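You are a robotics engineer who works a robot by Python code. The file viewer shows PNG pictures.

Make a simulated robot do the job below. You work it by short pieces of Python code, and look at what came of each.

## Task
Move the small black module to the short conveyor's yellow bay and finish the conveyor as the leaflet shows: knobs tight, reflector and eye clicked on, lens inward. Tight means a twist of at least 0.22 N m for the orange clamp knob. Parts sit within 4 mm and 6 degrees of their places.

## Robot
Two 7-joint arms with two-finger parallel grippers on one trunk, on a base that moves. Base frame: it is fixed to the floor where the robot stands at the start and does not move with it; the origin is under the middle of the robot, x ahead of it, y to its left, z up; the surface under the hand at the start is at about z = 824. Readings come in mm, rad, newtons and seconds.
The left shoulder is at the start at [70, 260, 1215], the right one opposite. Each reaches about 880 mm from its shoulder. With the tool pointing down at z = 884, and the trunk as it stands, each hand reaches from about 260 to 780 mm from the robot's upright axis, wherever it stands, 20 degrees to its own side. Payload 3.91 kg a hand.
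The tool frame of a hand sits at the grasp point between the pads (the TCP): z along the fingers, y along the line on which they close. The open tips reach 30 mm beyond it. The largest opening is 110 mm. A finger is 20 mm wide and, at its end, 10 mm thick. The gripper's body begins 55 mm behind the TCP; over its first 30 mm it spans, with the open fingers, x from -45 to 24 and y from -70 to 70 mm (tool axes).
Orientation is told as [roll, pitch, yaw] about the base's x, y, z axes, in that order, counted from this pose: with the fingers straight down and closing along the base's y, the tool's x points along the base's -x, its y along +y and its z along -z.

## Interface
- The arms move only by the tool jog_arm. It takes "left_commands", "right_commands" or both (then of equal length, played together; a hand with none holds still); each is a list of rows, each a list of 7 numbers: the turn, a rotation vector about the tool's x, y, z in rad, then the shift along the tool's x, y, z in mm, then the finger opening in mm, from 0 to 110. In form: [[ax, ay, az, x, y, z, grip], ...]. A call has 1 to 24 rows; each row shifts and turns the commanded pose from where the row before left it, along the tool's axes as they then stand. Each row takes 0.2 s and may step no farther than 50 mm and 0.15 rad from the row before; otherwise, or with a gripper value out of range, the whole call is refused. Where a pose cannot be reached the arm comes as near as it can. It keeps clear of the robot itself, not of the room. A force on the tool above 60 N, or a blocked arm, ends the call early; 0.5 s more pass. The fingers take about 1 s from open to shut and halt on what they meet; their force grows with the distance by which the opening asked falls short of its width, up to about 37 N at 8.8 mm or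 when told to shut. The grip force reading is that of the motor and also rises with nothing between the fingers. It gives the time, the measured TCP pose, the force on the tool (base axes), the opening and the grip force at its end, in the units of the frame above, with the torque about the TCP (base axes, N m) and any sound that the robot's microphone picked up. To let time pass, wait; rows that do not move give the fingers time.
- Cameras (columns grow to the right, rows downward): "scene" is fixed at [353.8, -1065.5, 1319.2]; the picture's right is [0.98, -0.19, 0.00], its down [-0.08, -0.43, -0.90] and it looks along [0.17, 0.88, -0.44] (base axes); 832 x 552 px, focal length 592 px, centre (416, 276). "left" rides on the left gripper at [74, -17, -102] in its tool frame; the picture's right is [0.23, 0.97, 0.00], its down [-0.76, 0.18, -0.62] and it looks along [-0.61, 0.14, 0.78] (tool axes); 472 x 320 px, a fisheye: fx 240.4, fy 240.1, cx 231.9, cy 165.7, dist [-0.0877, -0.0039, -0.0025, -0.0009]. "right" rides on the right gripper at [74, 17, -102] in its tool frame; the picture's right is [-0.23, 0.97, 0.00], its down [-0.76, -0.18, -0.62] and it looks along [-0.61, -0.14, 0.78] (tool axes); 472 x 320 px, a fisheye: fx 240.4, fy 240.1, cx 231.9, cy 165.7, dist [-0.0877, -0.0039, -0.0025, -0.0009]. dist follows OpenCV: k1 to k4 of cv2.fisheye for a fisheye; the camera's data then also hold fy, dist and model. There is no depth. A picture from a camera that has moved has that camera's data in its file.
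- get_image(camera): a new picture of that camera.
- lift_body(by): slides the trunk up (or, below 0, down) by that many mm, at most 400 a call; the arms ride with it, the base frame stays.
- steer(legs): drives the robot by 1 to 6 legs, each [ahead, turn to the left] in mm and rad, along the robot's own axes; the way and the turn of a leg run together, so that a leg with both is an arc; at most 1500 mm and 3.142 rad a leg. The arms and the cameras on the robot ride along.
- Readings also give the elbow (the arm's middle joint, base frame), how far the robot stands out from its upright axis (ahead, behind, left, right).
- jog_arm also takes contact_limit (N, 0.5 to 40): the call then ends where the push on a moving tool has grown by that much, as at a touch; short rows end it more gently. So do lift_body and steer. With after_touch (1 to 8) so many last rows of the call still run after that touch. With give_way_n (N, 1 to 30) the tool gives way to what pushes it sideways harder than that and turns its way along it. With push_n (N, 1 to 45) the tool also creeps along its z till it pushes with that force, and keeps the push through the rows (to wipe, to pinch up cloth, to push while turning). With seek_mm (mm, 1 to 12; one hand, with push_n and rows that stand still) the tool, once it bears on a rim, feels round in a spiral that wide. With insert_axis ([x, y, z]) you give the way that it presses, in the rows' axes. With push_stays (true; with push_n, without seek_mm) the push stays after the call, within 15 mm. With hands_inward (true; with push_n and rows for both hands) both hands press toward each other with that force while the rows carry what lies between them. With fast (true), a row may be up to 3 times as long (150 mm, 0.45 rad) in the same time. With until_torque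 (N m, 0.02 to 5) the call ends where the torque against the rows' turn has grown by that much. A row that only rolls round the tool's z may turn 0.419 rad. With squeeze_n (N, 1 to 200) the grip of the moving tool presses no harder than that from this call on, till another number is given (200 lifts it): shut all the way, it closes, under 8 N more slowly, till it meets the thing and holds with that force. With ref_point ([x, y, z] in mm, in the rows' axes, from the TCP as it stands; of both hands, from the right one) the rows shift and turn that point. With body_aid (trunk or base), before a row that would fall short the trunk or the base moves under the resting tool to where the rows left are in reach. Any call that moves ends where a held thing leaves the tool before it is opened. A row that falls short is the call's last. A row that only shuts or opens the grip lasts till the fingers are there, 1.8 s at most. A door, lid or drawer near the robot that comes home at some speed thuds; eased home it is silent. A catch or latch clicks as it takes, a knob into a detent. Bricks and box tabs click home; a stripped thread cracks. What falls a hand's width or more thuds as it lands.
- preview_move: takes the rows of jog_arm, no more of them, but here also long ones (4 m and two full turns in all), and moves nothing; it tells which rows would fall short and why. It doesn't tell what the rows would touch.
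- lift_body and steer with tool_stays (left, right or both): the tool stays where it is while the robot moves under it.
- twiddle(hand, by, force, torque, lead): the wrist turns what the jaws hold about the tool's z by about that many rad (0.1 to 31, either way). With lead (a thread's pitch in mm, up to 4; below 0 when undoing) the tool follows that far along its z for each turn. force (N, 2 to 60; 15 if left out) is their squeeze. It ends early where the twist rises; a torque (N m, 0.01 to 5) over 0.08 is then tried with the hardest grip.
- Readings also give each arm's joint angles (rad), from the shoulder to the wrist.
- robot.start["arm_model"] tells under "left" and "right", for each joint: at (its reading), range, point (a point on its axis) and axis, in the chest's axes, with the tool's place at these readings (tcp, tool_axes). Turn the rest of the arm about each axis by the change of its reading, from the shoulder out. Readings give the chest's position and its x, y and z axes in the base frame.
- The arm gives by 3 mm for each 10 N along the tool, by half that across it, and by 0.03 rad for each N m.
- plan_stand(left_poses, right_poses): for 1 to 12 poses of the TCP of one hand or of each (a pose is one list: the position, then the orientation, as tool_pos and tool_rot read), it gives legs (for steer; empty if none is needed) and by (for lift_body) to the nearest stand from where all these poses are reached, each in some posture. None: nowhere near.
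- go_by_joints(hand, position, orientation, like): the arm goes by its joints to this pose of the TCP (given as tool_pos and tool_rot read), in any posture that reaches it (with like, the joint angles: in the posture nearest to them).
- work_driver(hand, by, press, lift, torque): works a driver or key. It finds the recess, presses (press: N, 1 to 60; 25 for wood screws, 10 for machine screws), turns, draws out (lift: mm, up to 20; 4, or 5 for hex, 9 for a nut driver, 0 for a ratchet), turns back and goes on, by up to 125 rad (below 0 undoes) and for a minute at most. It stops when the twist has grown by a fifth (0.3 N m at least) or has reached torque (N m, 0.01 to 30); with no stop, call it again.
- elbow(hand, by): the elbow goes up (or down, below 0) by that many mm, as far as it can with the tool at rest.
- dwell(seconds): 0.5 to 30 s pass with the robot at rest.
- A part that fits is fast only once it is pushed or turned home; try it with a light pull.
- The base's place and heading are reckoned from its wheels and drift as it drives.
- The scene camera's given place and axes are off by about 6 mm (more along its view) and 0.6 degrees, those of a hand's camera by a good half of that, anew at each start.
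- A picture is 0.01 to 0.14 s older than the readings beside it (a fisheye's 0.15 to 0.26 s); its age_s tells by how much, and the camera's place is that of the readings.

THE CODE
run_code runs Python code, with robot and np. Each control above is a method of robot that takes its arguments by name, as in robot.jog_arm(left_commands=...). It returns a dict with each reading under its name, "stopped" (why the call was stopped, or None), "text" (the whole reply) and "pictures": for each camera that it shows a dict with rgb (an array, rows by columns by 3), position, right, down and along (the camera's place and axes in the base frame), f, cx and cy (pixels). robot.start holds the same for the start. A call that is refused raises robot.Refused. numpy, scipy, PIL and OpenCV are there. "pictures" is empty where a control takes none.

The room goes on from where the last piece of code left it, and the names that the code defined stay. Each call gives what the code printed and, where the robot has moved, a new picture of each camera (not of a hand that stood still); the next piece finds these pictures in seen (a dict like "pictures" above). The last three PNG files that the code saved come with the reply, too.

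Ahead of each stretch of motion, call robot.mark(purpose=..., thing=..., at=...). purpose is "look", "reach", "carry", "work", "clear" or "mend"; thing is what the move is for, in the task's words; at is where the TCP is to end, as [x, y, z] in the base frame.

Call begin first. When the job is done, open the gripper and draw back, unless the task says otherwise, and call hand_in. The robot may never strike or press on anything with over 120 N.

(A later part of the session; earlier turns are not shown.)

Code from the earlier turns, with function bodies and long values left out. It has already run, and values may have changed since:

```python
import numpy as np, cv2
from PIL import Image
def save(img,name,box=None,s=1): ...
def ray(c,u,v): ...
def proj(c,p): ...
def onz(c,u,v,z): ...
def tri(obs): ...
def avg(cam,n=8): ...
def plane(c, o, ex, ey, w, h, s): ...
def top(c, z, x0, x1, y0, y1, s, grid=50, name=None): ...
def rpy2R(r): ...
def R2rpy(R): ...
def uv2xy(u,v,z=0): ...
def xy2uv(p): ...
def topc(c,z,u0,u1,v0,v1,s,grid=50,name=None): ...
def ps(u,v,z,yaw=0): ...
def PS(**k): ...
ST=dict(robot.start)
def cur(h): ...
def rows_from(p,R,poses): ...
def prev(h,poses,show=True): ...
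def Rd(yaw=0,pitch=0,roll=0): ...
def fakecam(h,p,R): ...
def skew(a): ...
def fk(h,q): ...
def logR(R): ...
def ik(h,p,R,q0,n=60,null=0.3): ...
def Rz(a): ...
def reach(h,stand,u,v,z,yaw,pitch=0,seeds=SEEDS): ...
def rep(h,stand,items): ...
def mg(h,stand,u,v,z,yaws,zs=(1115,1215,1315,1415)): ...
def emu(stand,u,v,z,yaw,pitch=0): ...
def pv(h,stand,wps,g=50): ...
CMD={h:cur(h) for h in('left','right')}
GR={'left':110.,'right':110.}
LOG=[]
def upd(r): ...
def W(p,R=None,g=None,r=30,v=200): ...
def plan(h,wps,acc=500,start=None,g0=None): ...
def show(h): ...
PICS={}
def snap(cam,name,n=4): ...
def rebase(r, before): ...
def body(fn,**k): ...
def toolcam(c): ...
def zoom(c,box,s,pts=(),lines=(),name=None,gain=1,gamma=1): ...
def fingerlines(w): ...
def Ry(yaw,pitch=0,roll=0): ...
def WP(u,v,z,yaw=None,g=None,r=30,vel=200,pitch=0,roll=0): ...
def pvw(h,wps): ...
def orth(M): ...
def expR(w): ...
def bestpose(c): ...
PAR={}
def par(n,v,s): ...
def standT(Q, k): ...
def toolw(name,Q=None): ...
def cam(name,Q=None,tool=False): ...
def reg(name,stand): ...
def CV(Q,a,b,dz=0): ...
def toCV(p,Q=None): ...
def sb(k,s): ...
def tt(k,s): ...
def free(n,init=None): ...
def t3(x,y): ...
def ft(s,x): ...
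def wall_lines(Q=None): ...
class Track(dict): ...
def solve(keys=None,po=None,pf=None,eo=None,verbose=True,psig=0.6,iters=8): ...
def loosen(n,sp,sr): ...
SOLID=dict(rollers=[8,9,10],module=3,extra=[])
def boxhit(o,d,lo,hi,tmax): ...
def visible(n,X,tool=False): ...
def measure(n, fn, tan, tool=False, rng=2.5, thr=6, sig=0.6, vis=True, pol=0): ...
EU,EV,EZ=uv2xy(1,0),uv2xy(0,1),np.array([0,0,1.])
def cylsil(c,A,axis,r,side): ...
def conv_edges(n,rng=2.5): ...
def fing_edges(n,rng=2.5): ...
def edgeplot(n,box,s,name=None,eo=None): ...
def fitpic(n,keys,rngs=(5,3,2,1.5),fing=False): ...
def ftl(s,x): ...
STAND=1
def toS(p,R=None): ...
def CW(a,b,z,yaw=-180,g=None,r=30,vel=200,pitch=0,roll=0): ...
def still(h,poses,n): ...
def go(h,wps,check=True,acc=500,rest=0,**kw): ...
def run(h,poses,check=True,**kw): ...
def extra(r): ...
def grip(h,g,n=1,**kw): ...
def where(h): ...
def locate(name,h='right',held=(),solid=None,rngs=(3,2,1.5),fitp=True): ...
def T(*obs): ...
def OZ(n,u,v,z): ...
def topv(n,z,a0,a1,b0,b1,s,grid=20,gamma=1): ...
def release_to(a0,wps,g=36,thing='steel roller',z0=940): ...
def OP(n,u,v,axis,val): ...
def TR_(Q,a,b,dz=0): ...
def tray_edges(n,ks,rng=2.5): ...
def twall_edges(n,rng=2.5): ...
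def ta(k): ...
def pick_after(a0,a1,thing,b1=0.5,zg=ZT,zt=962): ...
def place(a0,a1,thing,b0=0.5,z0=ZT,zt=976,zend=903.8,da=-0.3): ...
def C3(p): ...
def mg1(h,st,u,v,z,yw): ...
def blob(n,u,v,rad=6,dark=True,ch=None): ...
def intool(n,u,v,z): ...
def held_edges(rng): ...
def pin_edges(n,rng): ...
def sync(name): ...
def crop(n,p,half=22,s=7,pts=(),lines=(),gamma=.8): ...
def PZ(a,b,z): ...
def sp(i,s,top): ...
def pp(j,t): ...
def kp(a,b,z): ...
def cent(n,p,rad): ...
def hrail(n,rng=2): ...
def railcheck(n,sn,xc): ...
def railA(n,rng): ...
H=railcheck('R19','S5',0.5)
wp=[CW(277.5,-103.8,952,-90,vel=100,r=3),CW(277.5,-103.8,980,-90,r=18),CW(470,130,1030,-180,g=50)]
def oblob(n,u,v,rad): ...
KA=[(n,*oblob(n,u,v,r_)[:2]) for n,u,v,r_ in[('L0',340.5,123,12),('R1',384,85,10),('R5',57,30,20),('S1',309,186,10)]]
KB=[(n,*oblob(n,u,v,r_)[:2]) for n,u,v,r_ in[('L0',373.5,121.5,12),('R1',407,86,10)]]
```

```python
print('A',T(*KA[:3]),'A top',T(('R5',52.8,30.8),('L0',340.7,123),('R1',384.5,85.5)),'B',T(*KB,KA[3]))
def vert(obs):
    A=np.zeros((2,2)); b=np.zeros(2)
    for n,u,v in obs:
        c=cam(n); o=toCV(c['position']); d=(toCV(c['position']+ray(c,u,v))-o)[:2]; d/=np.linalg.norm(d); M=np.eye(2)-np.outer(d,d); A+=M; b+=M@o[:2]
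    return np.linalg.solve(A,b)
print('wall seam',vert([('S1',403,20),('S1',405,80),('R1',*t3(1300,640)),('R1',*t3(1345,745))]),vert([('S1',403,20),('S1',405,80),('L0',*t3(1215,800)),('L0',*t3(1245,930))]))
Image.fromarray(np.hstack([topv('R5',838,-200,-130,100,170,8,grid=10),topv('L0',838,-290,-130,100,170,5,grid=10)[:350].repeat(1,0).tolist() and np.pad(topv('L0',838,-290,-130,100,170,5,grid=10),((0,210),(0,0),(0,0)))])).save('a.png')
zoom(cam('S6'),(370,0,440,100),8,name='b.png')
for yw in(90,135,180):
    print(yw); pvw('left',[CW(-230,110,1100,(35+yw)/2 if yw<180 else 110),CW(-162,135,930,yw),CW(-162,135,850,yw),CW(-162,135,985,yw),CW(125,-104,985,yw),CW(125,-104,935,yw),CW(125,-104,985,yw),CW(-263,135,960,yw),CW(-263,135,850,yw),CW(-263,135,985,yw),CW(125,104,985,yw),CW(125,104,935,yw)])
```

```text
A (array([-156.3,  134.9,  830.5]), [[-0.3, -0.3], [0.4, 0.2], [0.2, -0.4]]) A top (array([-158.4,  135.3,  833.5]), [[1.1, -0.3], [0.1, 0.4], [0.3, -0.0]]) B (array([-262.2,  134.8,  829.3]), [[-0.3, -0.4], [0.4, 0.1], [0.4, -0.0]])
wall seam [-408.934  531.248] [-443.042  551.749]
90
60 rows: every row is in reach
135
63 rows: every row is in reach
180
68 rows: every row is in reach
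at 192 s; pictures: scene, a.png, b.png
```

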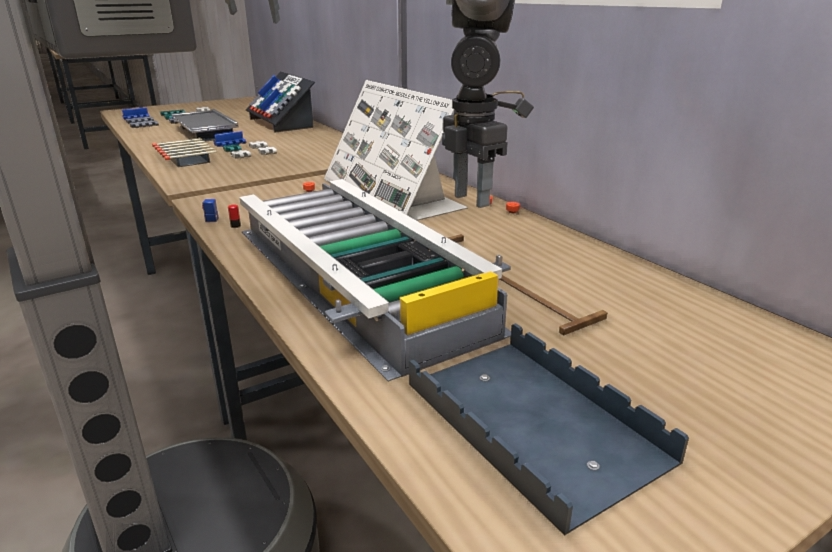

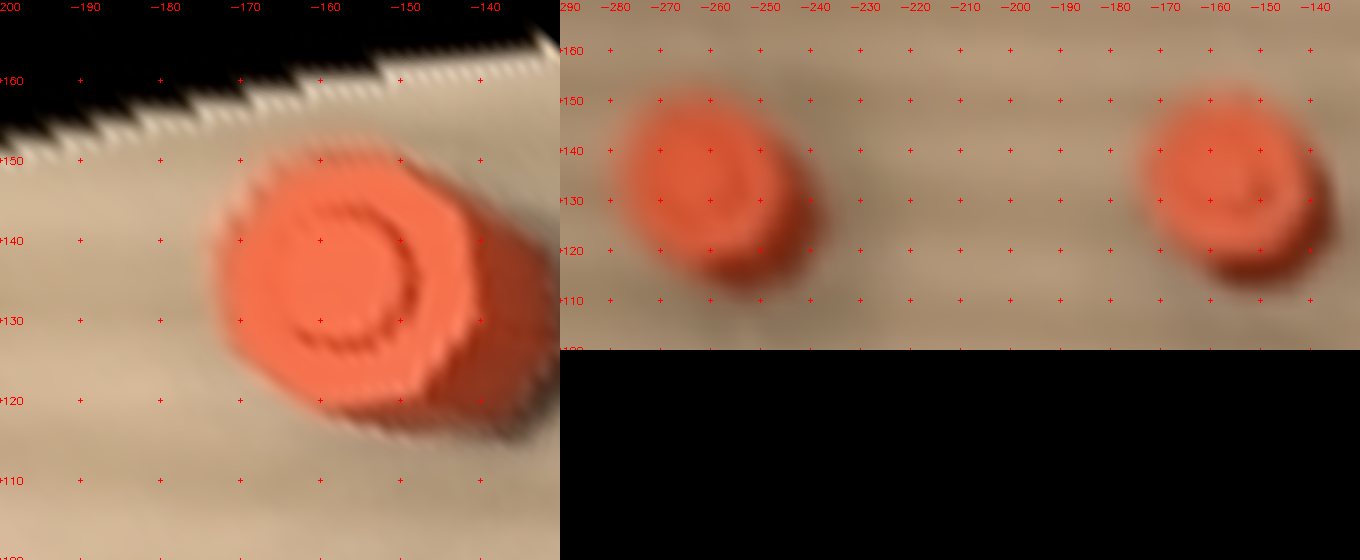

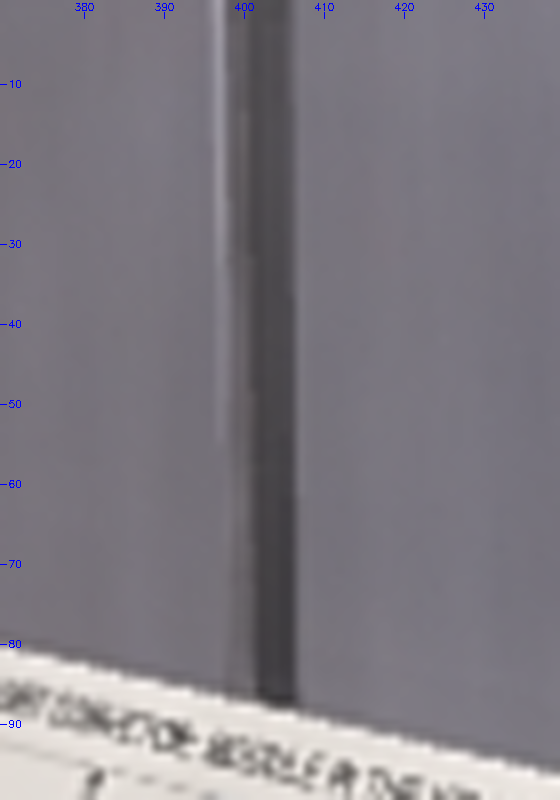

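```python
robot.mark(purpose='reach',thing='orange clamp knob',at=CW(-157,135,854)['p'].tolist())
CMD['left']=cur('left')
wp=[CW(-190,120,1010,160,g=52,r=60),CW(-157,135,925,185)]
pvw('left',wp+[CW(-157,135,854,185),CW(-157,135,1000,185),CW(125,-104,1000,185),CW(125,-104,950,185)])
go('left',wp,rest=2)
r=robot.preview_move(left_commands=[[0,0,0,0,0,0,52]])
locate('L3','left'); edgeplot('L3',(0,0,472,230),3,'a.png',PICS['L3']['E'])
Image.fromarray(topv('L3',837,-290,-120,100,170,8,grid=10)).save('b.png')
```

```text
38 rows: every row is in reach
left t 196.4 uvz [-252.5  528.5  924.7] rpy [   0.06   -0.17 -175.4 ] err [-1.7 -0.5 -0.3] F [ 0.7 -0.2  0.2] T [ 0.04  0.03 -0.03] w 52.1 gf 0.1 q [ 1.35  0.44 -2.07  1.46 -0.96 -0.13 -0.5 ] stop None
it 0 n 32 median |r| 0.228 prior 1.3
L3 seen at [-158.4   135.82  925.71] rpy [   0.13   -0.19 -174.92] corr [0.73 0.96 0.88] sd [0.79 1.44 0.94]
at 196 s; pictures: scene, left, a.png, b.png
```

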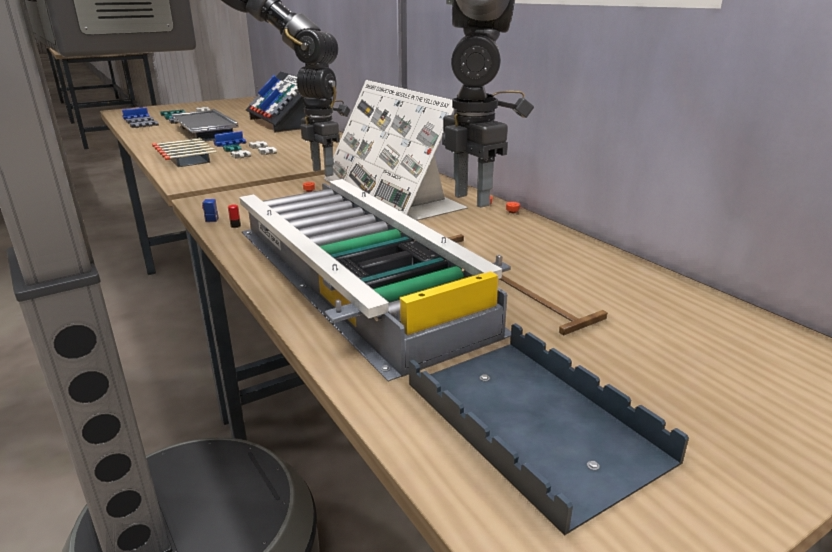

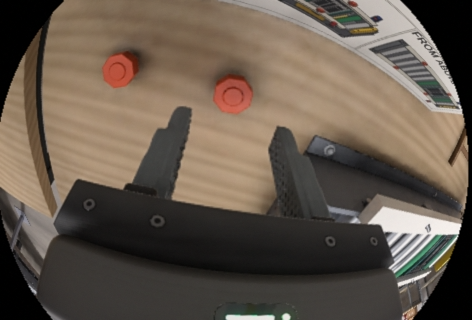

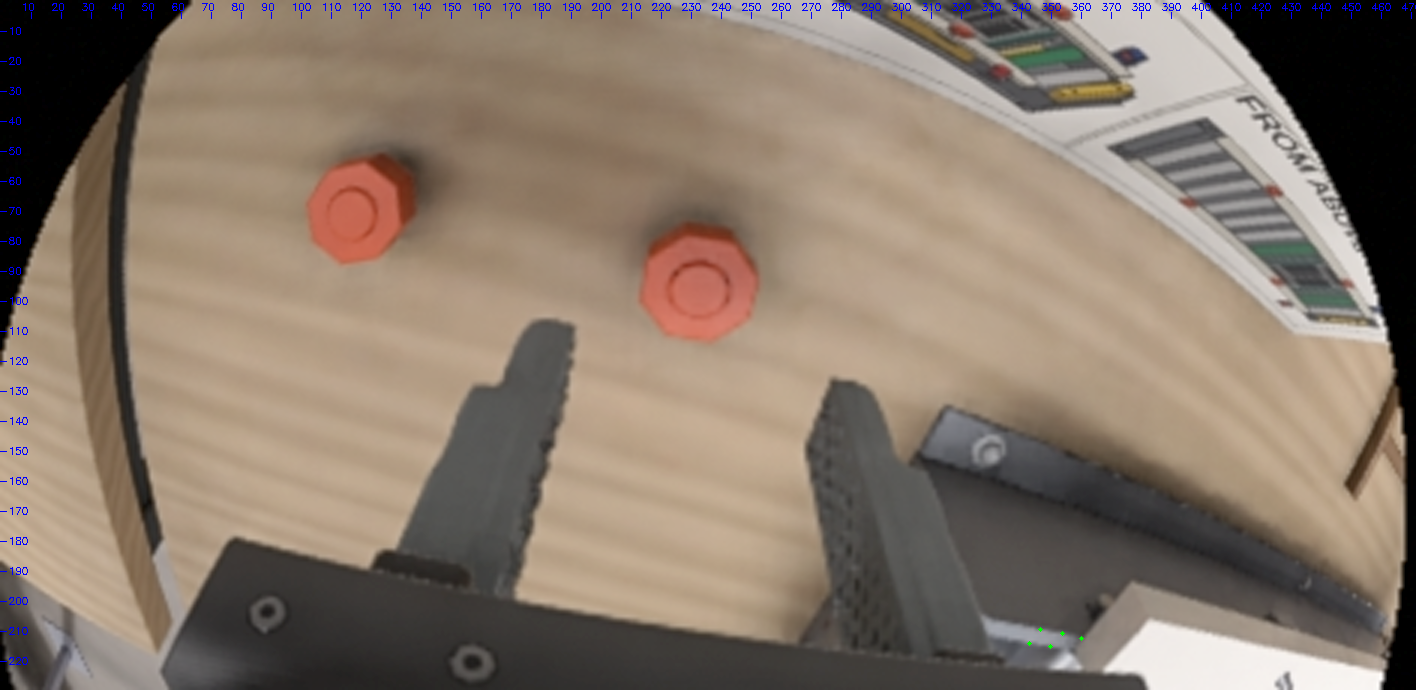

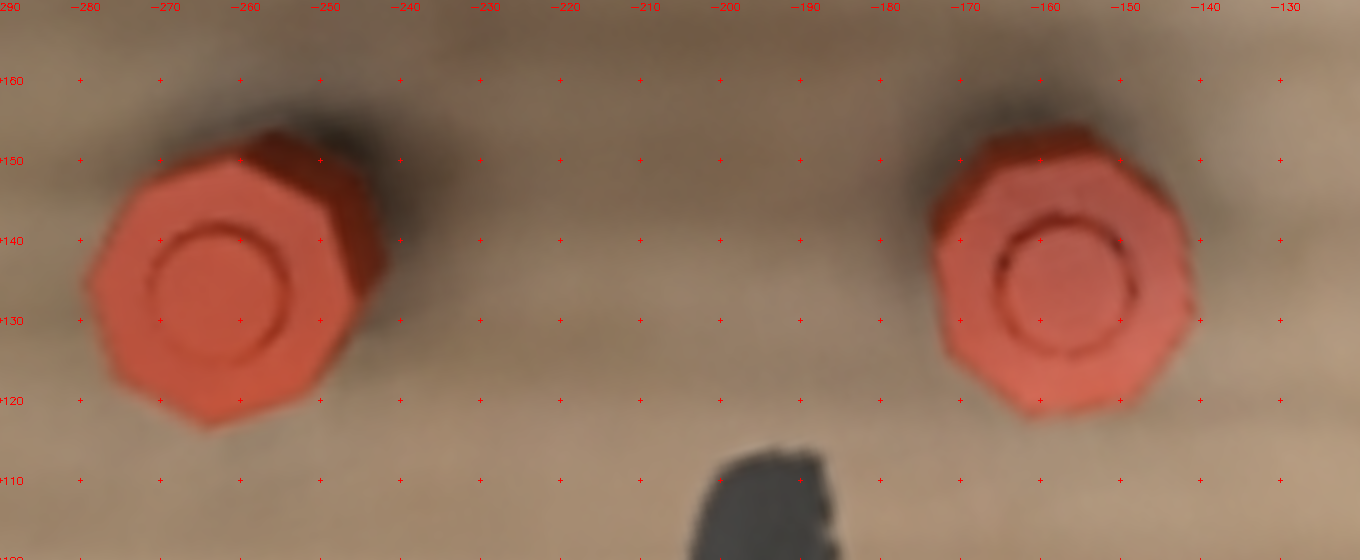

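```python
def octa(K,ts=(-3.5,0,3.5)):
    a,b,ph,z,ap=K; P_=[];Tn=[]
    for k in range(8):
        n=np.array([np.cos(ph+k*np.pi/4),np.sin(ph+k*np.pi/4)]); t=np.array([-n[1],n[0]])
        for s in ts: P_.append([a+ap*n[0]+s*t[0],b+ap*n[1]+s*t[1],z]); Tn.append([t[0],t[1],0])
    return np.array(P_),np.array(Tn)
def knob_edges(n,key,rng,tool=False,vis=False):
    if tool: return measure(n,lambda Q,c:octa(Q[key])[0],octa(PAR[key])[1],True,rng,thr=8,sig=.5,vis=vis)
    f=lambda Q,c:(lambda X:PZ(X[:,0],X[:,1],X[:,2]))(octa(Q[key])[0]); Tn=octa(PAR[key])[1]
    return measure(n,f,Tn[:,:1]*EU+Tn[:,1:2]*EV,False,rng,thr=8,sig=.5,vis=vis)
par('kA',[-156.9,134.3,np.radians(9),837,15.7],[3,3,.2,2,.5]); par('kB',[-262.7,133.5,np.radians(17),837,15.7],[3,3,.2,2,.5])
for rng in(2,1.5):
    E=knob_edges('L3','kA',rng)+knob_edges('R5','kA',rng)+knob_edges('L3','kB',rng); sd=solve(['kA'],po=[],pf=[],eo=E); par('kB',list(PAR['kB'][:3])+list(PAR['kA'][3:]),[3,3,.2,.01,.01]); solve(['kB'],po=[],pf=[],eo=E)
print(PAR['kA'],sd['kA'],PAR['kB'],np.degrees([PAR['kA'][2],PAR['kB'][2]]))
edgeplot('L3',(90,40,270,130),7,'a.png',E)
sync('L3'); ka=PAR['kA']; ya=180+np.degrees(ka[2])
go('left',[CW(ka[0],ka[1],885,ya,g=46,r=10),CW(ka[0],ka[1],854,ya,vel=50)],rest=2); print(where('left'))
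L4=snap('left','L4'); reg('L4',1); L4['solid']=dict(SOLID)
tl=cam('L4',tool=True); zt=toolw('L4')[0][2]-ka[3]
im=plane(tl,[30,-30,zt],[0,1,0],[-1,0,0],60,60,10); im[300,::4]=(0,0,255); im[::4,300]=(0,0,255); Image.fromarray(im).save('b.png'); print(zt)
```

```text
it 3 n 72 median |r| 0.151 prior 0.3
it 2 n 72 median |r| 0.118 prior 0.1
it 1 n 72 median |r| 0.126 prior 0.3
it 1 n 72 median |r| 0.118 prior 0.0
[-156.853  134.496    0.124  838.04    15.756] [0.118 0.143 0.03  0.242 0.085] [-262.061  133.589    0.306  838.04    15.755] [ 7.121 17.541]
left t 198.1 uvz [-250.8  527.4  854.2] rpy [  -0.11   -0.11 -173.4 ] err [-0.2 -1.   0.2] F [ 0.1 -0.3 -0.7] T [-0.04  0.01  0.01] w 46.2 gf 0.0 q [ 1.21  0.37 -2.09  1.24 -0.85 -0.13 -0.58] stop None
[-157.   133.4  854.2]
16.13105408969659
at 198 s; pictures: scene, left, a.png, b.png
```

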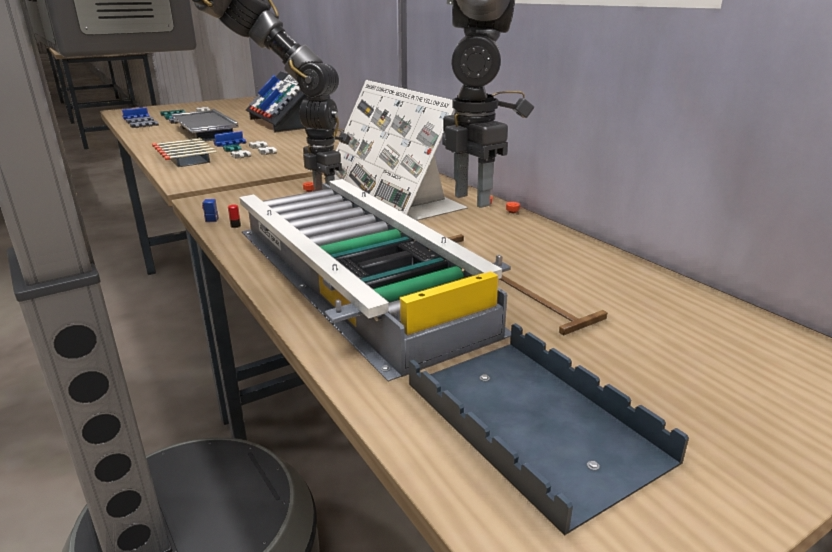

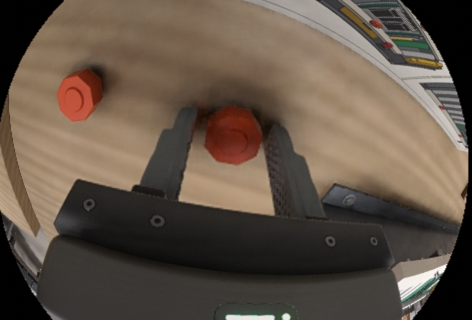

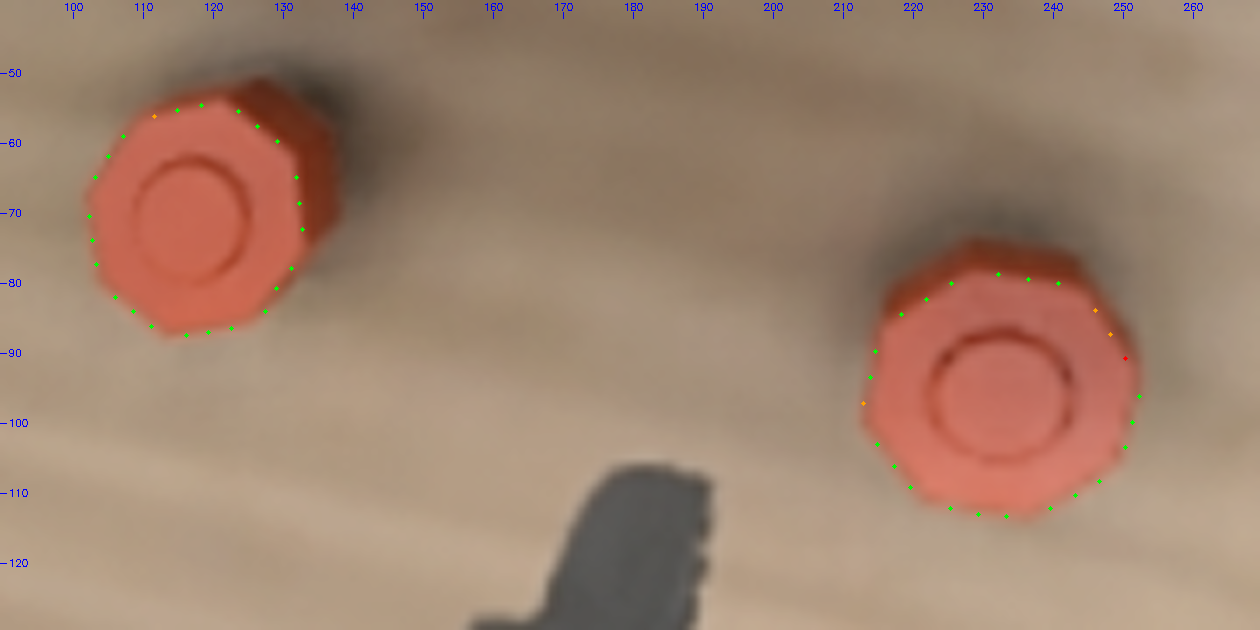

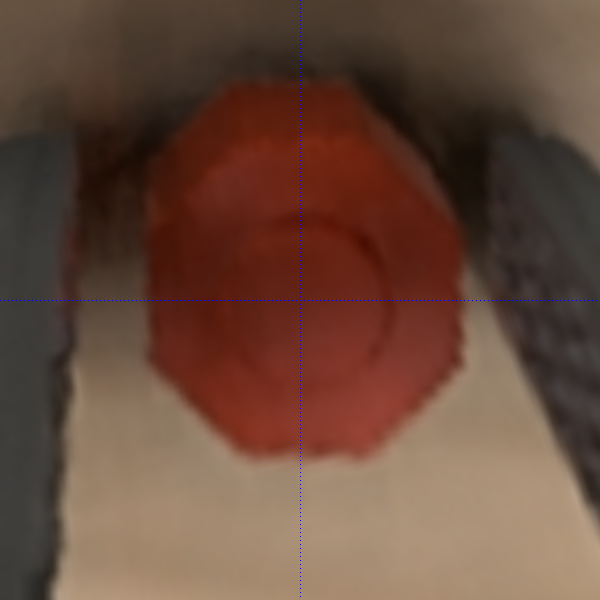

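```python
grip('left',0,2)
robot.mark(purpose='carry',thing='orange clamp knob',at=CW(125,-103.7,957)['p'].tolist())
wp=[CW(ka[0],ka[1],880,ya,vel=110,r=5),CW(ka[0],ka[1]-10,1000,ya+15,r=60),CW(125,-103.7,1005,285)]
pvw('left',wp+[CW(125,-103.7,945,285)])
go('left',wp,rest=2); print(where('left'))
HK=[([-18,-18,14],[18,18,39])]
locate('L5','left',held=HK); edgeplot('L5',(0,0,472,230),3,'a.png',PICS['L5']['E'])
zoom(cam('L5'),(190,60,290,170),9,pts=[PZ(125,-103.7,922.5),PZ(125,-103.7,914.3)],name='b.png',gamma=.8);
```

```text
left t 199.1 uvz [-251.4  528.   853.4] rpy [  -0.11    0.   -173.4 ] err [-0.8 -0.4 -0.6] F [0.4 0.6 0.4] T [-0.02 -0.    0.03] w 30.6 gf 36.5 q [ 1.21  0.37 -2.09  1.24 -0.85 -0.13 -0.58] stop None
19 rows: every row is in reach
left t 203.0 uvz [  29.8  286.  1002.8] rpy [  0.23   0.17 -75.37] err [ 0.4 -2.2 -2.2] F [ 0.6 -0.1 -0.2] T [-0.01 -0.01  0.  ] w 30.6 gf 36.8 q [ 1.4  -0.3  -2.02  1.99 -1.28 -0.31  2.5 ] stop None
[ 125.4 -105.9 1002.8]
it 2 n 83 median |r| 0.165 prior 1.9
L5 seen at [ 125.51 -106.37 1004.34] rpy [  0.17   0.03 -75.09] corr [ 0.04 -0.64  1.2 ] sd [0.83 0.52 0.57]
at 203 s; pictures: scene, left, a.png, b.png
```

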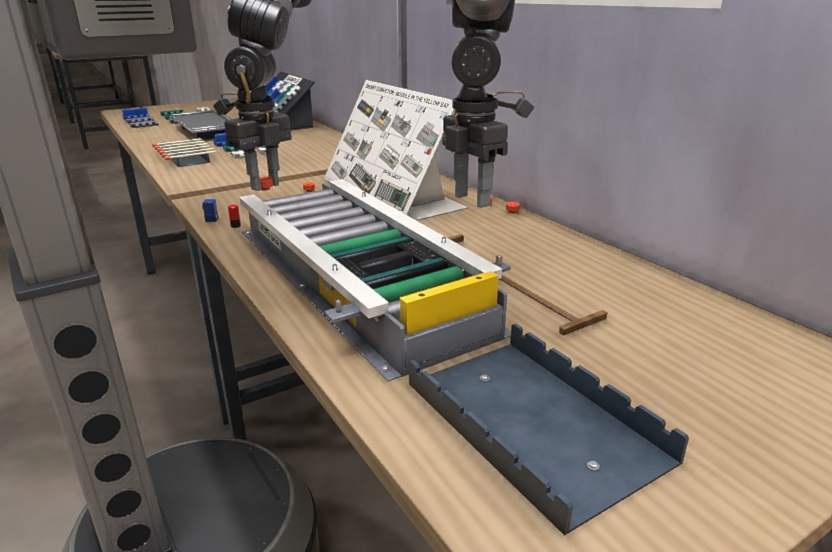

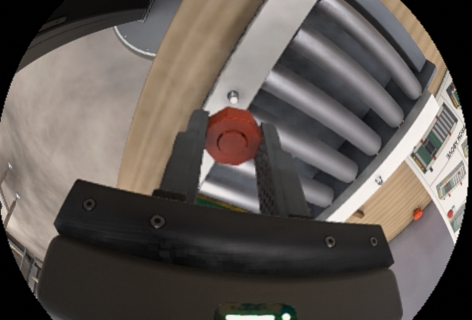

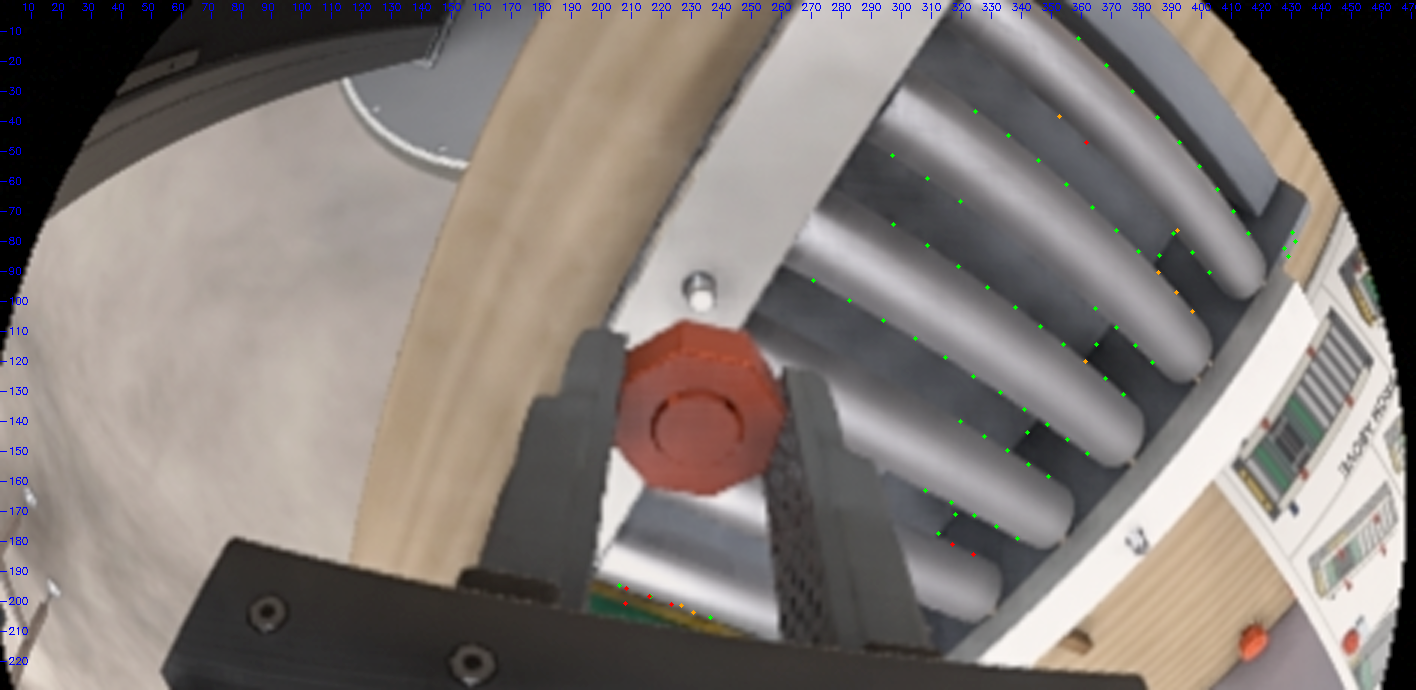

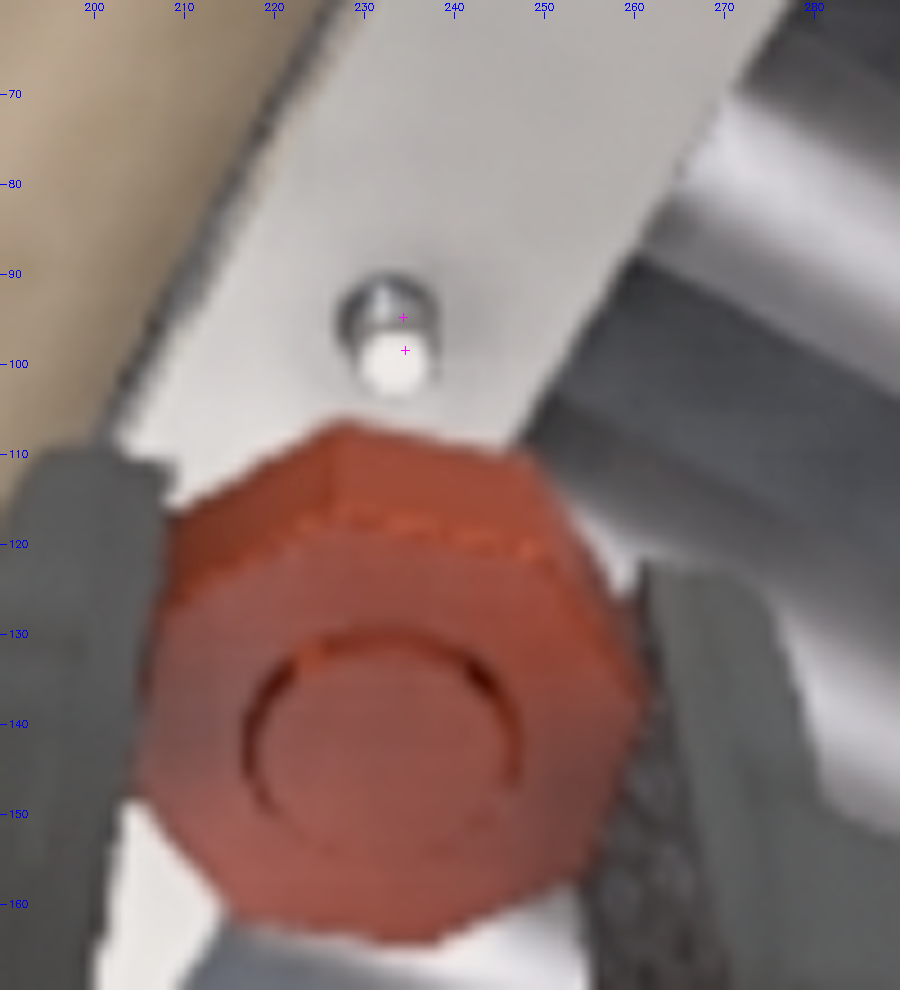

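```python
Image.fromarray(np.hstack([zoom(cam('R20'),(175,105,205,135),14),zoom(cam('R18'),(52,148,82,178),14),zoom(cam('S6'),(428,225,458,255),14)])).save('a.png')
Image.fromarray(np.hstack([zoom(cam('S6'),(254,198,284,228),14),zoom(cam('S6'),(320,252,350,282),14),zoom(cam('S6'),(348,180,378,210),14)])).save('c.png')
par('hk',[0,0,0,16,15.75],[2,2,.1,1,.05])
def held_knob(n):
    for rng in(3,2):
        E=knob_edges(n,'hk',rng,True); sd=solve(['hk'],po=[],pf=[],eo=E,verbose=False)
    return E
E=held_knob('L5'); print(PAR['hk']); edgeplot('L5',(190,80,290,180),7,'b.png',E)
print('NL tip',T(('L5',233.3,99.8),('S6',269,210.3)))
for z in(922,924,926): print(z,OZ('L5',233.3,99.8,z))
print('hole',OZ('L5',232.7,95.5,914.3))
```

```text
[-0.361  0.463 -0.018 15.876 15.751]
NL tip (array([ 126.5, -104. ,  922.8]), [[-0.0, -0.0], [0.0, -0.0]])
922 [ 126.8 -103.8  922. ]
924 [ 126.  -104.2  924. ]
926 [ 125.3 -104.6  926. ]
hole [ 126.3 -104.5  914.3]
at 203 s; pictures: a.png, c.png, b.png
```

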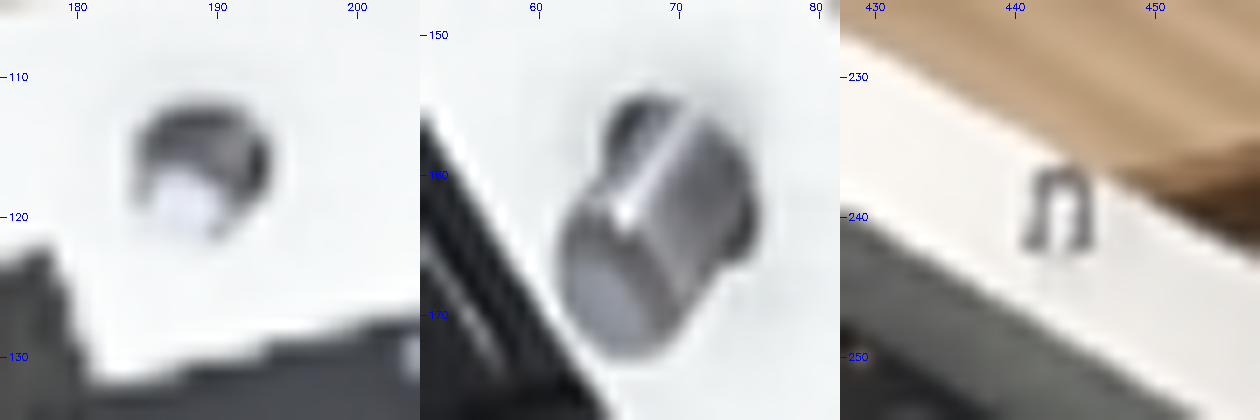

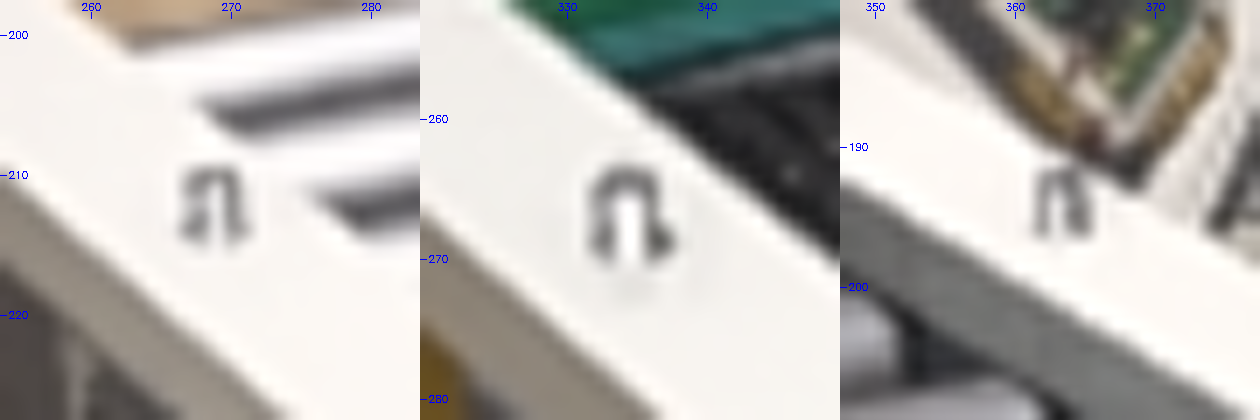

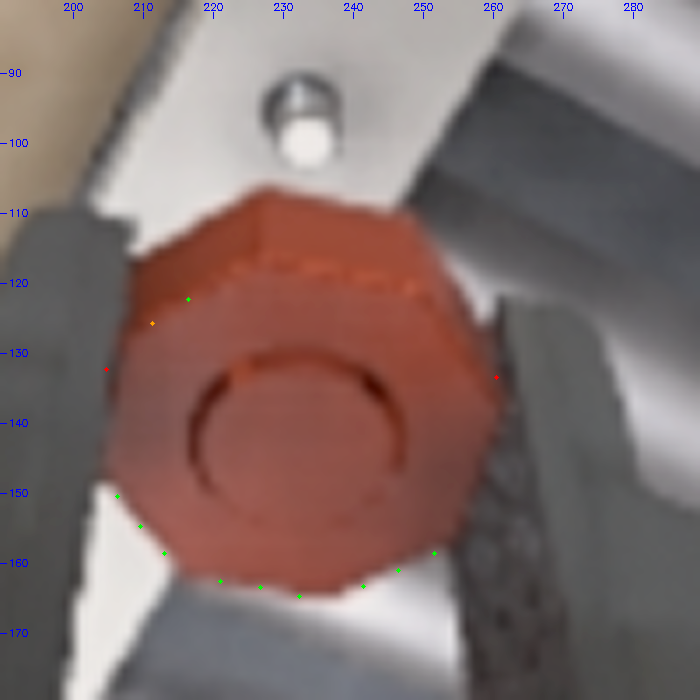

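```python
def onto(h,n,target,yaw,zs,hk):
    # waypoints that put the held thing's axis over target (a,b), as both were seen in picture n
    sync(n); R=CW(0,0,0,yaw)['R']; Rs,_=standT(PAR,STAND); o=toCV(CV(PAR,0,0,0)+Rs@R@np.array([hk[0],hk[1],0]))
    return target[0]-o[0],target[1]-o[1]
a_,b_=onto('left','L5',(126.2,-104.1),285,None,PAR['hk']); print(a_,b_)
go('left',[CW(a_,b_,985,285,vel=60,r=5),CW(a_,b_,968,285,vel=60)]); print(where('left'))
go('left',[CW(a_,b_,949,285,vel=12)],contact_limit=4); print(where('left'))
```

```text
125.97139541258733 -104.64014271517597
left t 204.2 uvz [ 31.3 287.7 966.9] rpy [  0.29   0.11 -75.54] err [ 0.9  0.5 -1.1] F [ 0.1 -0.  -0.8] T [-0.01  0.    0.  ] w 30.6 gf 36.1 q [ 1.32 -0.3  -2.09  1.9  -1.23 -0.37  2.41] stop None
[ 126.9 -104.1  966.9]
  | stopped in row 6 (left hand): the force on the tool changed by as much as was asked; the commanded pose now lies on the row's line, as far along as the tool got
left t 206.0 uvz [ 31.3 288.4 956.8] rpy [  0.17   0.06 -75.54] err [0. 0. 0.] F [1.1 3.  1. ] T [-0.08 -0.04  0.02] w 30.6 gf 36.7 q [ 1.3  -0.29 -2.1   1.88 -1.22 -0.39  2.38] stop stopped in row 6 (left hand): the force on the tool changed by as much as was asked; the commanded pose now lies on the row's line, as far along as the tool got
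[ 126.8 -103.5  956.8]
at 206 s; pictures: scene, left
```

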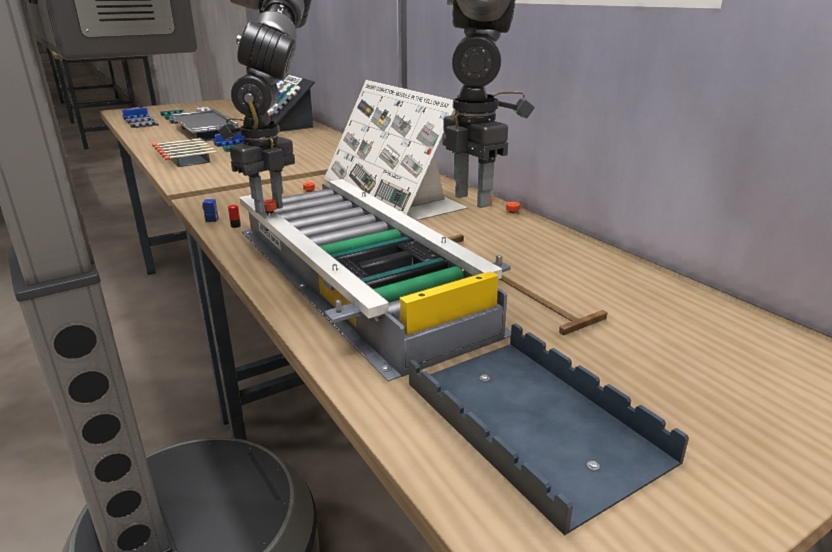

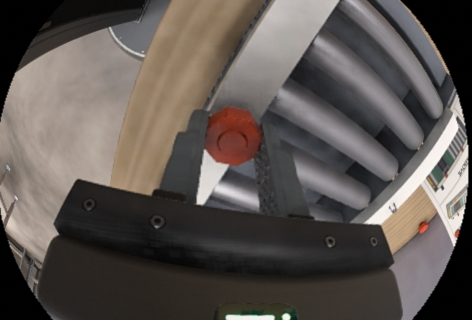

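```python
def roll(h,ang,step=0.35,**kw):
    n=int(np.ceil(abs(ang)/step)); rows=[[0,0,ang/n,0,0,0,GR[h]]]*n
    r=robot.jog_arm(**{h+'_commands':rows},**kw); upd(r); extra(r); CMD[h]=cur(h); show(h); print(where(h)); return r
robot.mark(purpose='work',thing='orange clamp knob',at=CW(126,-104,951)['p'].tolist())
r=roll('left',5.0,push_n=4,until_torque=0.15)
```

```text
left t 209.6 uvz [ 30.2 288.6 955.1] rpy [ 0.06 -0.06 -2.14] err [0. 0. 0.] F [-1.5  2.6  1.1] T [-0.01 -0.01  0.01] w 30.6 gf 37.3 q [ 1.49 -0.43 -2.33  1.9  -0.9  -0.29 -2.53] stop None
[ 125.7 -103.3  955.1]
at 210 s; pictures: scene, left
```

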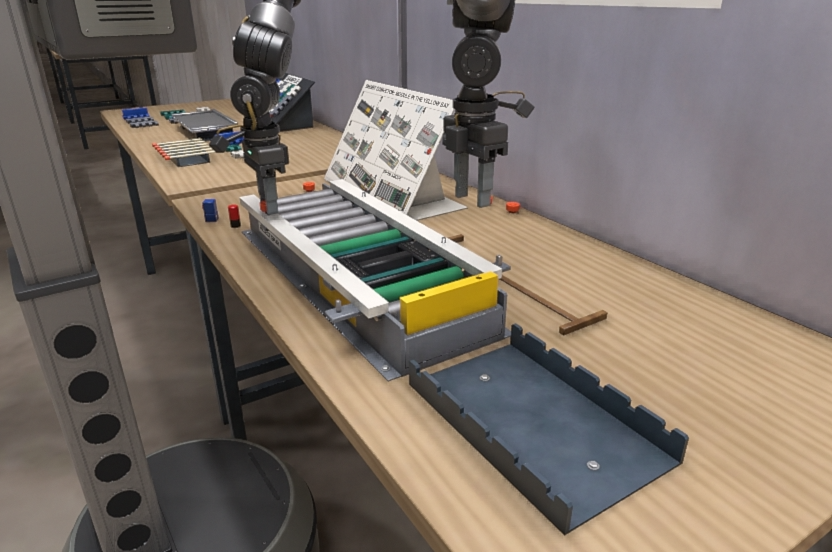

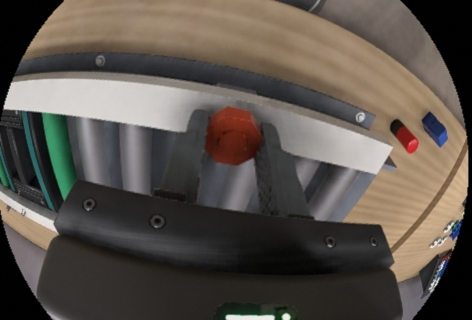

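```python
locate('L6','left',held=HK)
def twid(h,by,**kw):
    r=robot.twiddle(hand=h,by=by,**kw); upd(r); extra(r); CMD[h]=cur(h); GR[h]=float(ST[h+'_gripper_width']); show(h); print(where(h)); return r
r=twid('left',22,torque=0.33,lead=2.0)
snap('scene','S7',6); reg('S7',1); zoom(cam('S7'),(245,180,305,230),14,name='a.png',pts=[PZ(125,-104,914.3)])
zoom(cam('L6'),(370,95,460,165),12,name='b.png',gamma=.7);
```

```text
it 3 n 28 median |r| 0.559 prior 1.7
L6 seen at [ 123.57 -102.65  954.68] rpy [ 0.02 -0.   -1.72] corr [-1.8   0.   -0.55] sd [1.41 0.73 0.6 ]
  | fingers rolled: 15.708 / strokes: 6
left t 268.1 uvz [ 30.3 288.9 951.5] rpy [-0.46  0.   -1.91] err [0. 0. 0.] F [-0.6 -0.1 -0.3] T [ 0.02 -0.02  0.02] w 47.9 gf 0.0 q [ 1.33 -0.31 -2.16  1.88 -1.14 -0.37 -2.62] stop None
[ 125.8 -103.   951.5]
at 268 s; pictures: scene, left, a.png, b.png
```

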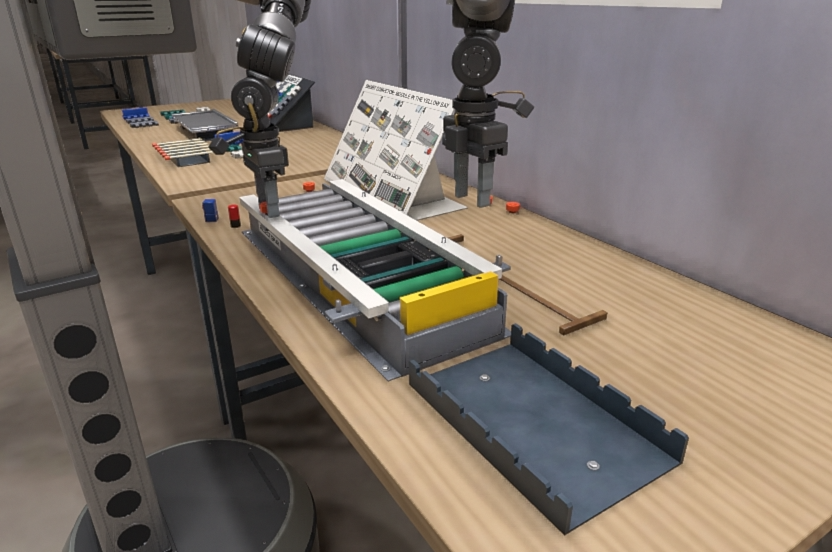

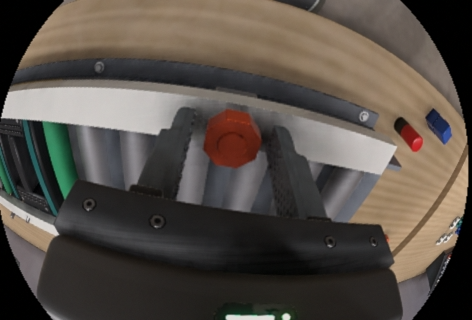

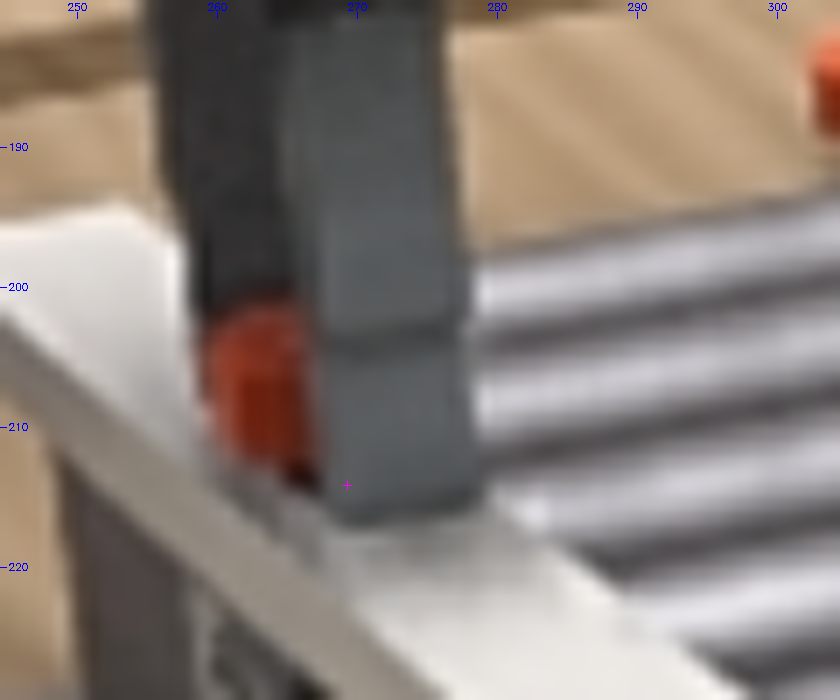

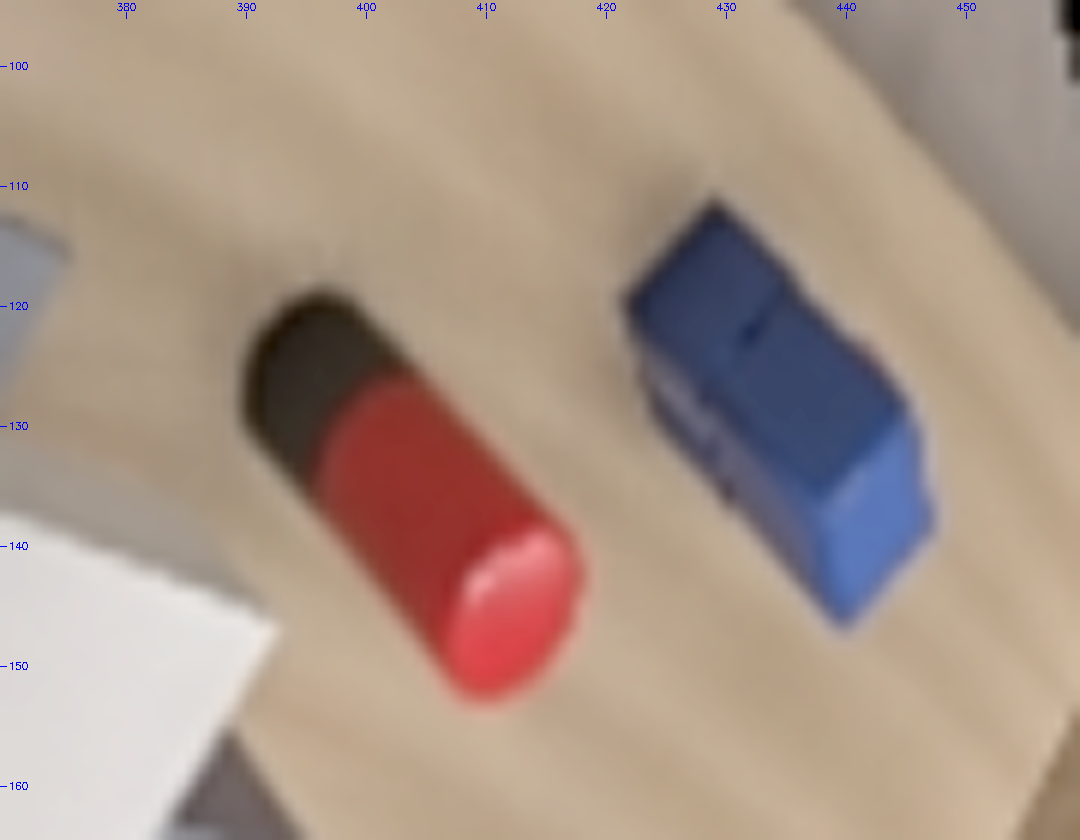

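```python
print(LOG[-1]['text'][-500:]); print([k for k in LOG[-1]])
locate('L7','left')
par('hk',[0,0,0,17,15.75],[2,2,.5,3,.05])
tl=cam('L7',tool=True)
ims=[]
for n in('L5','L6','L7'):
    im=plane(cam(n,tool=True),[30,-30,16],[0,1,0],[-1,0,0],60,60,8); im=(255*(im/255.)**.6).astype(np.uint8); im[240,::4]=(0,0,255); im[::4,240]=(0,0,255); ims.append(im)
Image.fromarray(np.hstack(ims)).save('a.png')
```

```text
0.09, -0.2, 0.06]
right_ft_torque: [0.01, -0.02, 0.04]
right_gripper_width: 49.7
right_grip_force: 0.0
right_joint angles: [1.571, 0.897, -2.037, 1.778, -1.114, -0.099, -0.661]
right_elbow: [541.2, -358.8, 1403.8]
trunk travel left (down, up): [-927.0, 13.0]
robot x, y, heading: [26.1, 8.9, 0.407]
stands out: [575.0, 284.0, 331.0, 619.0]
chest position: [26.8, 5.0, 1416.3]
chest axes: [[0.9184, 0.3956, -0.0001], [-0.3956, 0.9184, 0.0002], [0.0002, -0.0001, 1.0]]
fingers rolled: 15.708
strokes: 6
['stopped', 'text', 'time_s', 'left_tool_pos', 'left_tool_rot', 'left_force', 'left_mean force', 'left_ft_torque', 'left_gripper_width', 'left_grip_force', 'left_joint angles', 'left_elbow', 'right_tool_pos', 'right_tool_rot', 'right_force', 'right_mean force', 'right_ft_torque', 'right_gripper_width', 'right_grip_force', 'right_joint angles', 'right_elbow', 'trunk travel left (down, up)', 'robot x, y, heading', 'stands out', 'chest position', 'chest axes', 'fingers rolled', 'strokes']
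it 1 n 29 median |r| 0.149 prior 0.1
L7 seen at [ 125.25 -102.82  951.16] rpy [-0.43  0.07 -1.49] corr [-0.26  0.   -0.38] sd [1.41 0.66 0.57]
at 268 s; pictures: a.png
```

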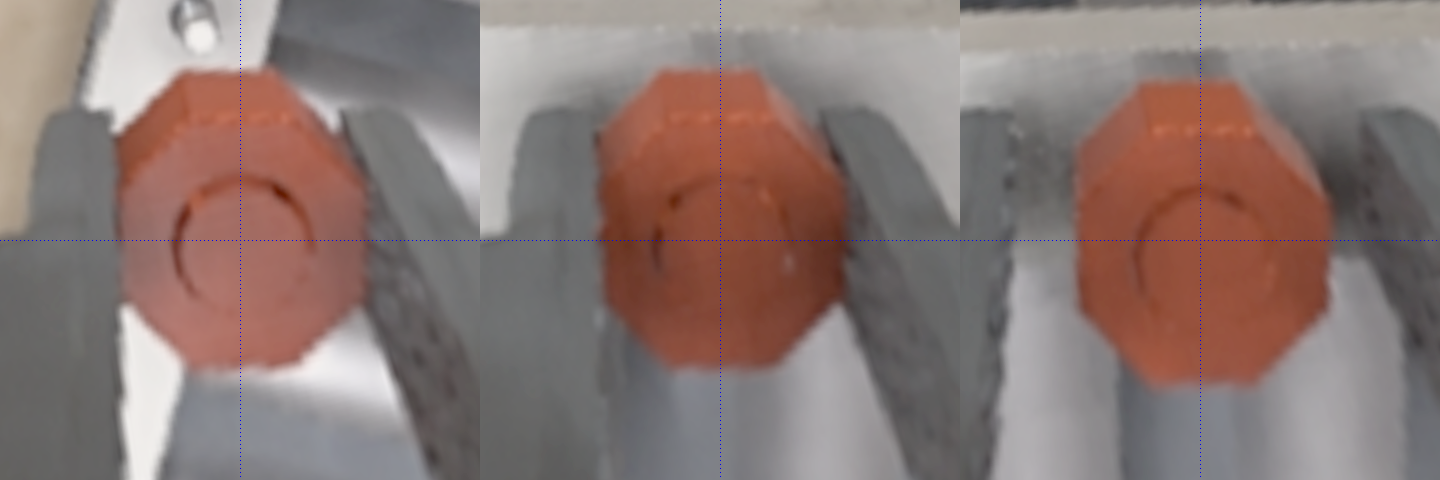

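```python
r=twid('left',12,torque=0.33,lead=1.25); print(r['text'][-300:])
```

```text
| fingers rolled: 4.73 / strokes: 4 / stopped: the twist at the wrist rose to the torque asked for
left t 302.8 uvz [ 30.1 288.5 950.7] rpy [  0.23   0.   122.53] err [0. 0. 0.] F [ 0.1 -0.3  0.6] T [ 0.01  0.01 -0.02] w 47.4 gf 0.0 q [ 1.15 -0.22 -1.95  1.83 -1.41 -0.47 -0.52] stop the twist at the wrist rose to the torque asked for
[ 125.7 -103.3  950.7]
robot x, y, heading: [26.1, 8.9, 0.407]
stands out: [575.0, 284.0, 328.0, 619.0]
chest position: [26.8, 5.0, 1416.3]
chest axes: [[0.9184, 0.3956, -0.0002], [-0.3956, 0.9184, 0.0003], [0.0003, -0.0002, 1.0]]
fingers rolled: 4.73
strokes: 4
stopped: the twist at the wrist rose to the torque asked for
at 303 s; pictures: scene, left
```

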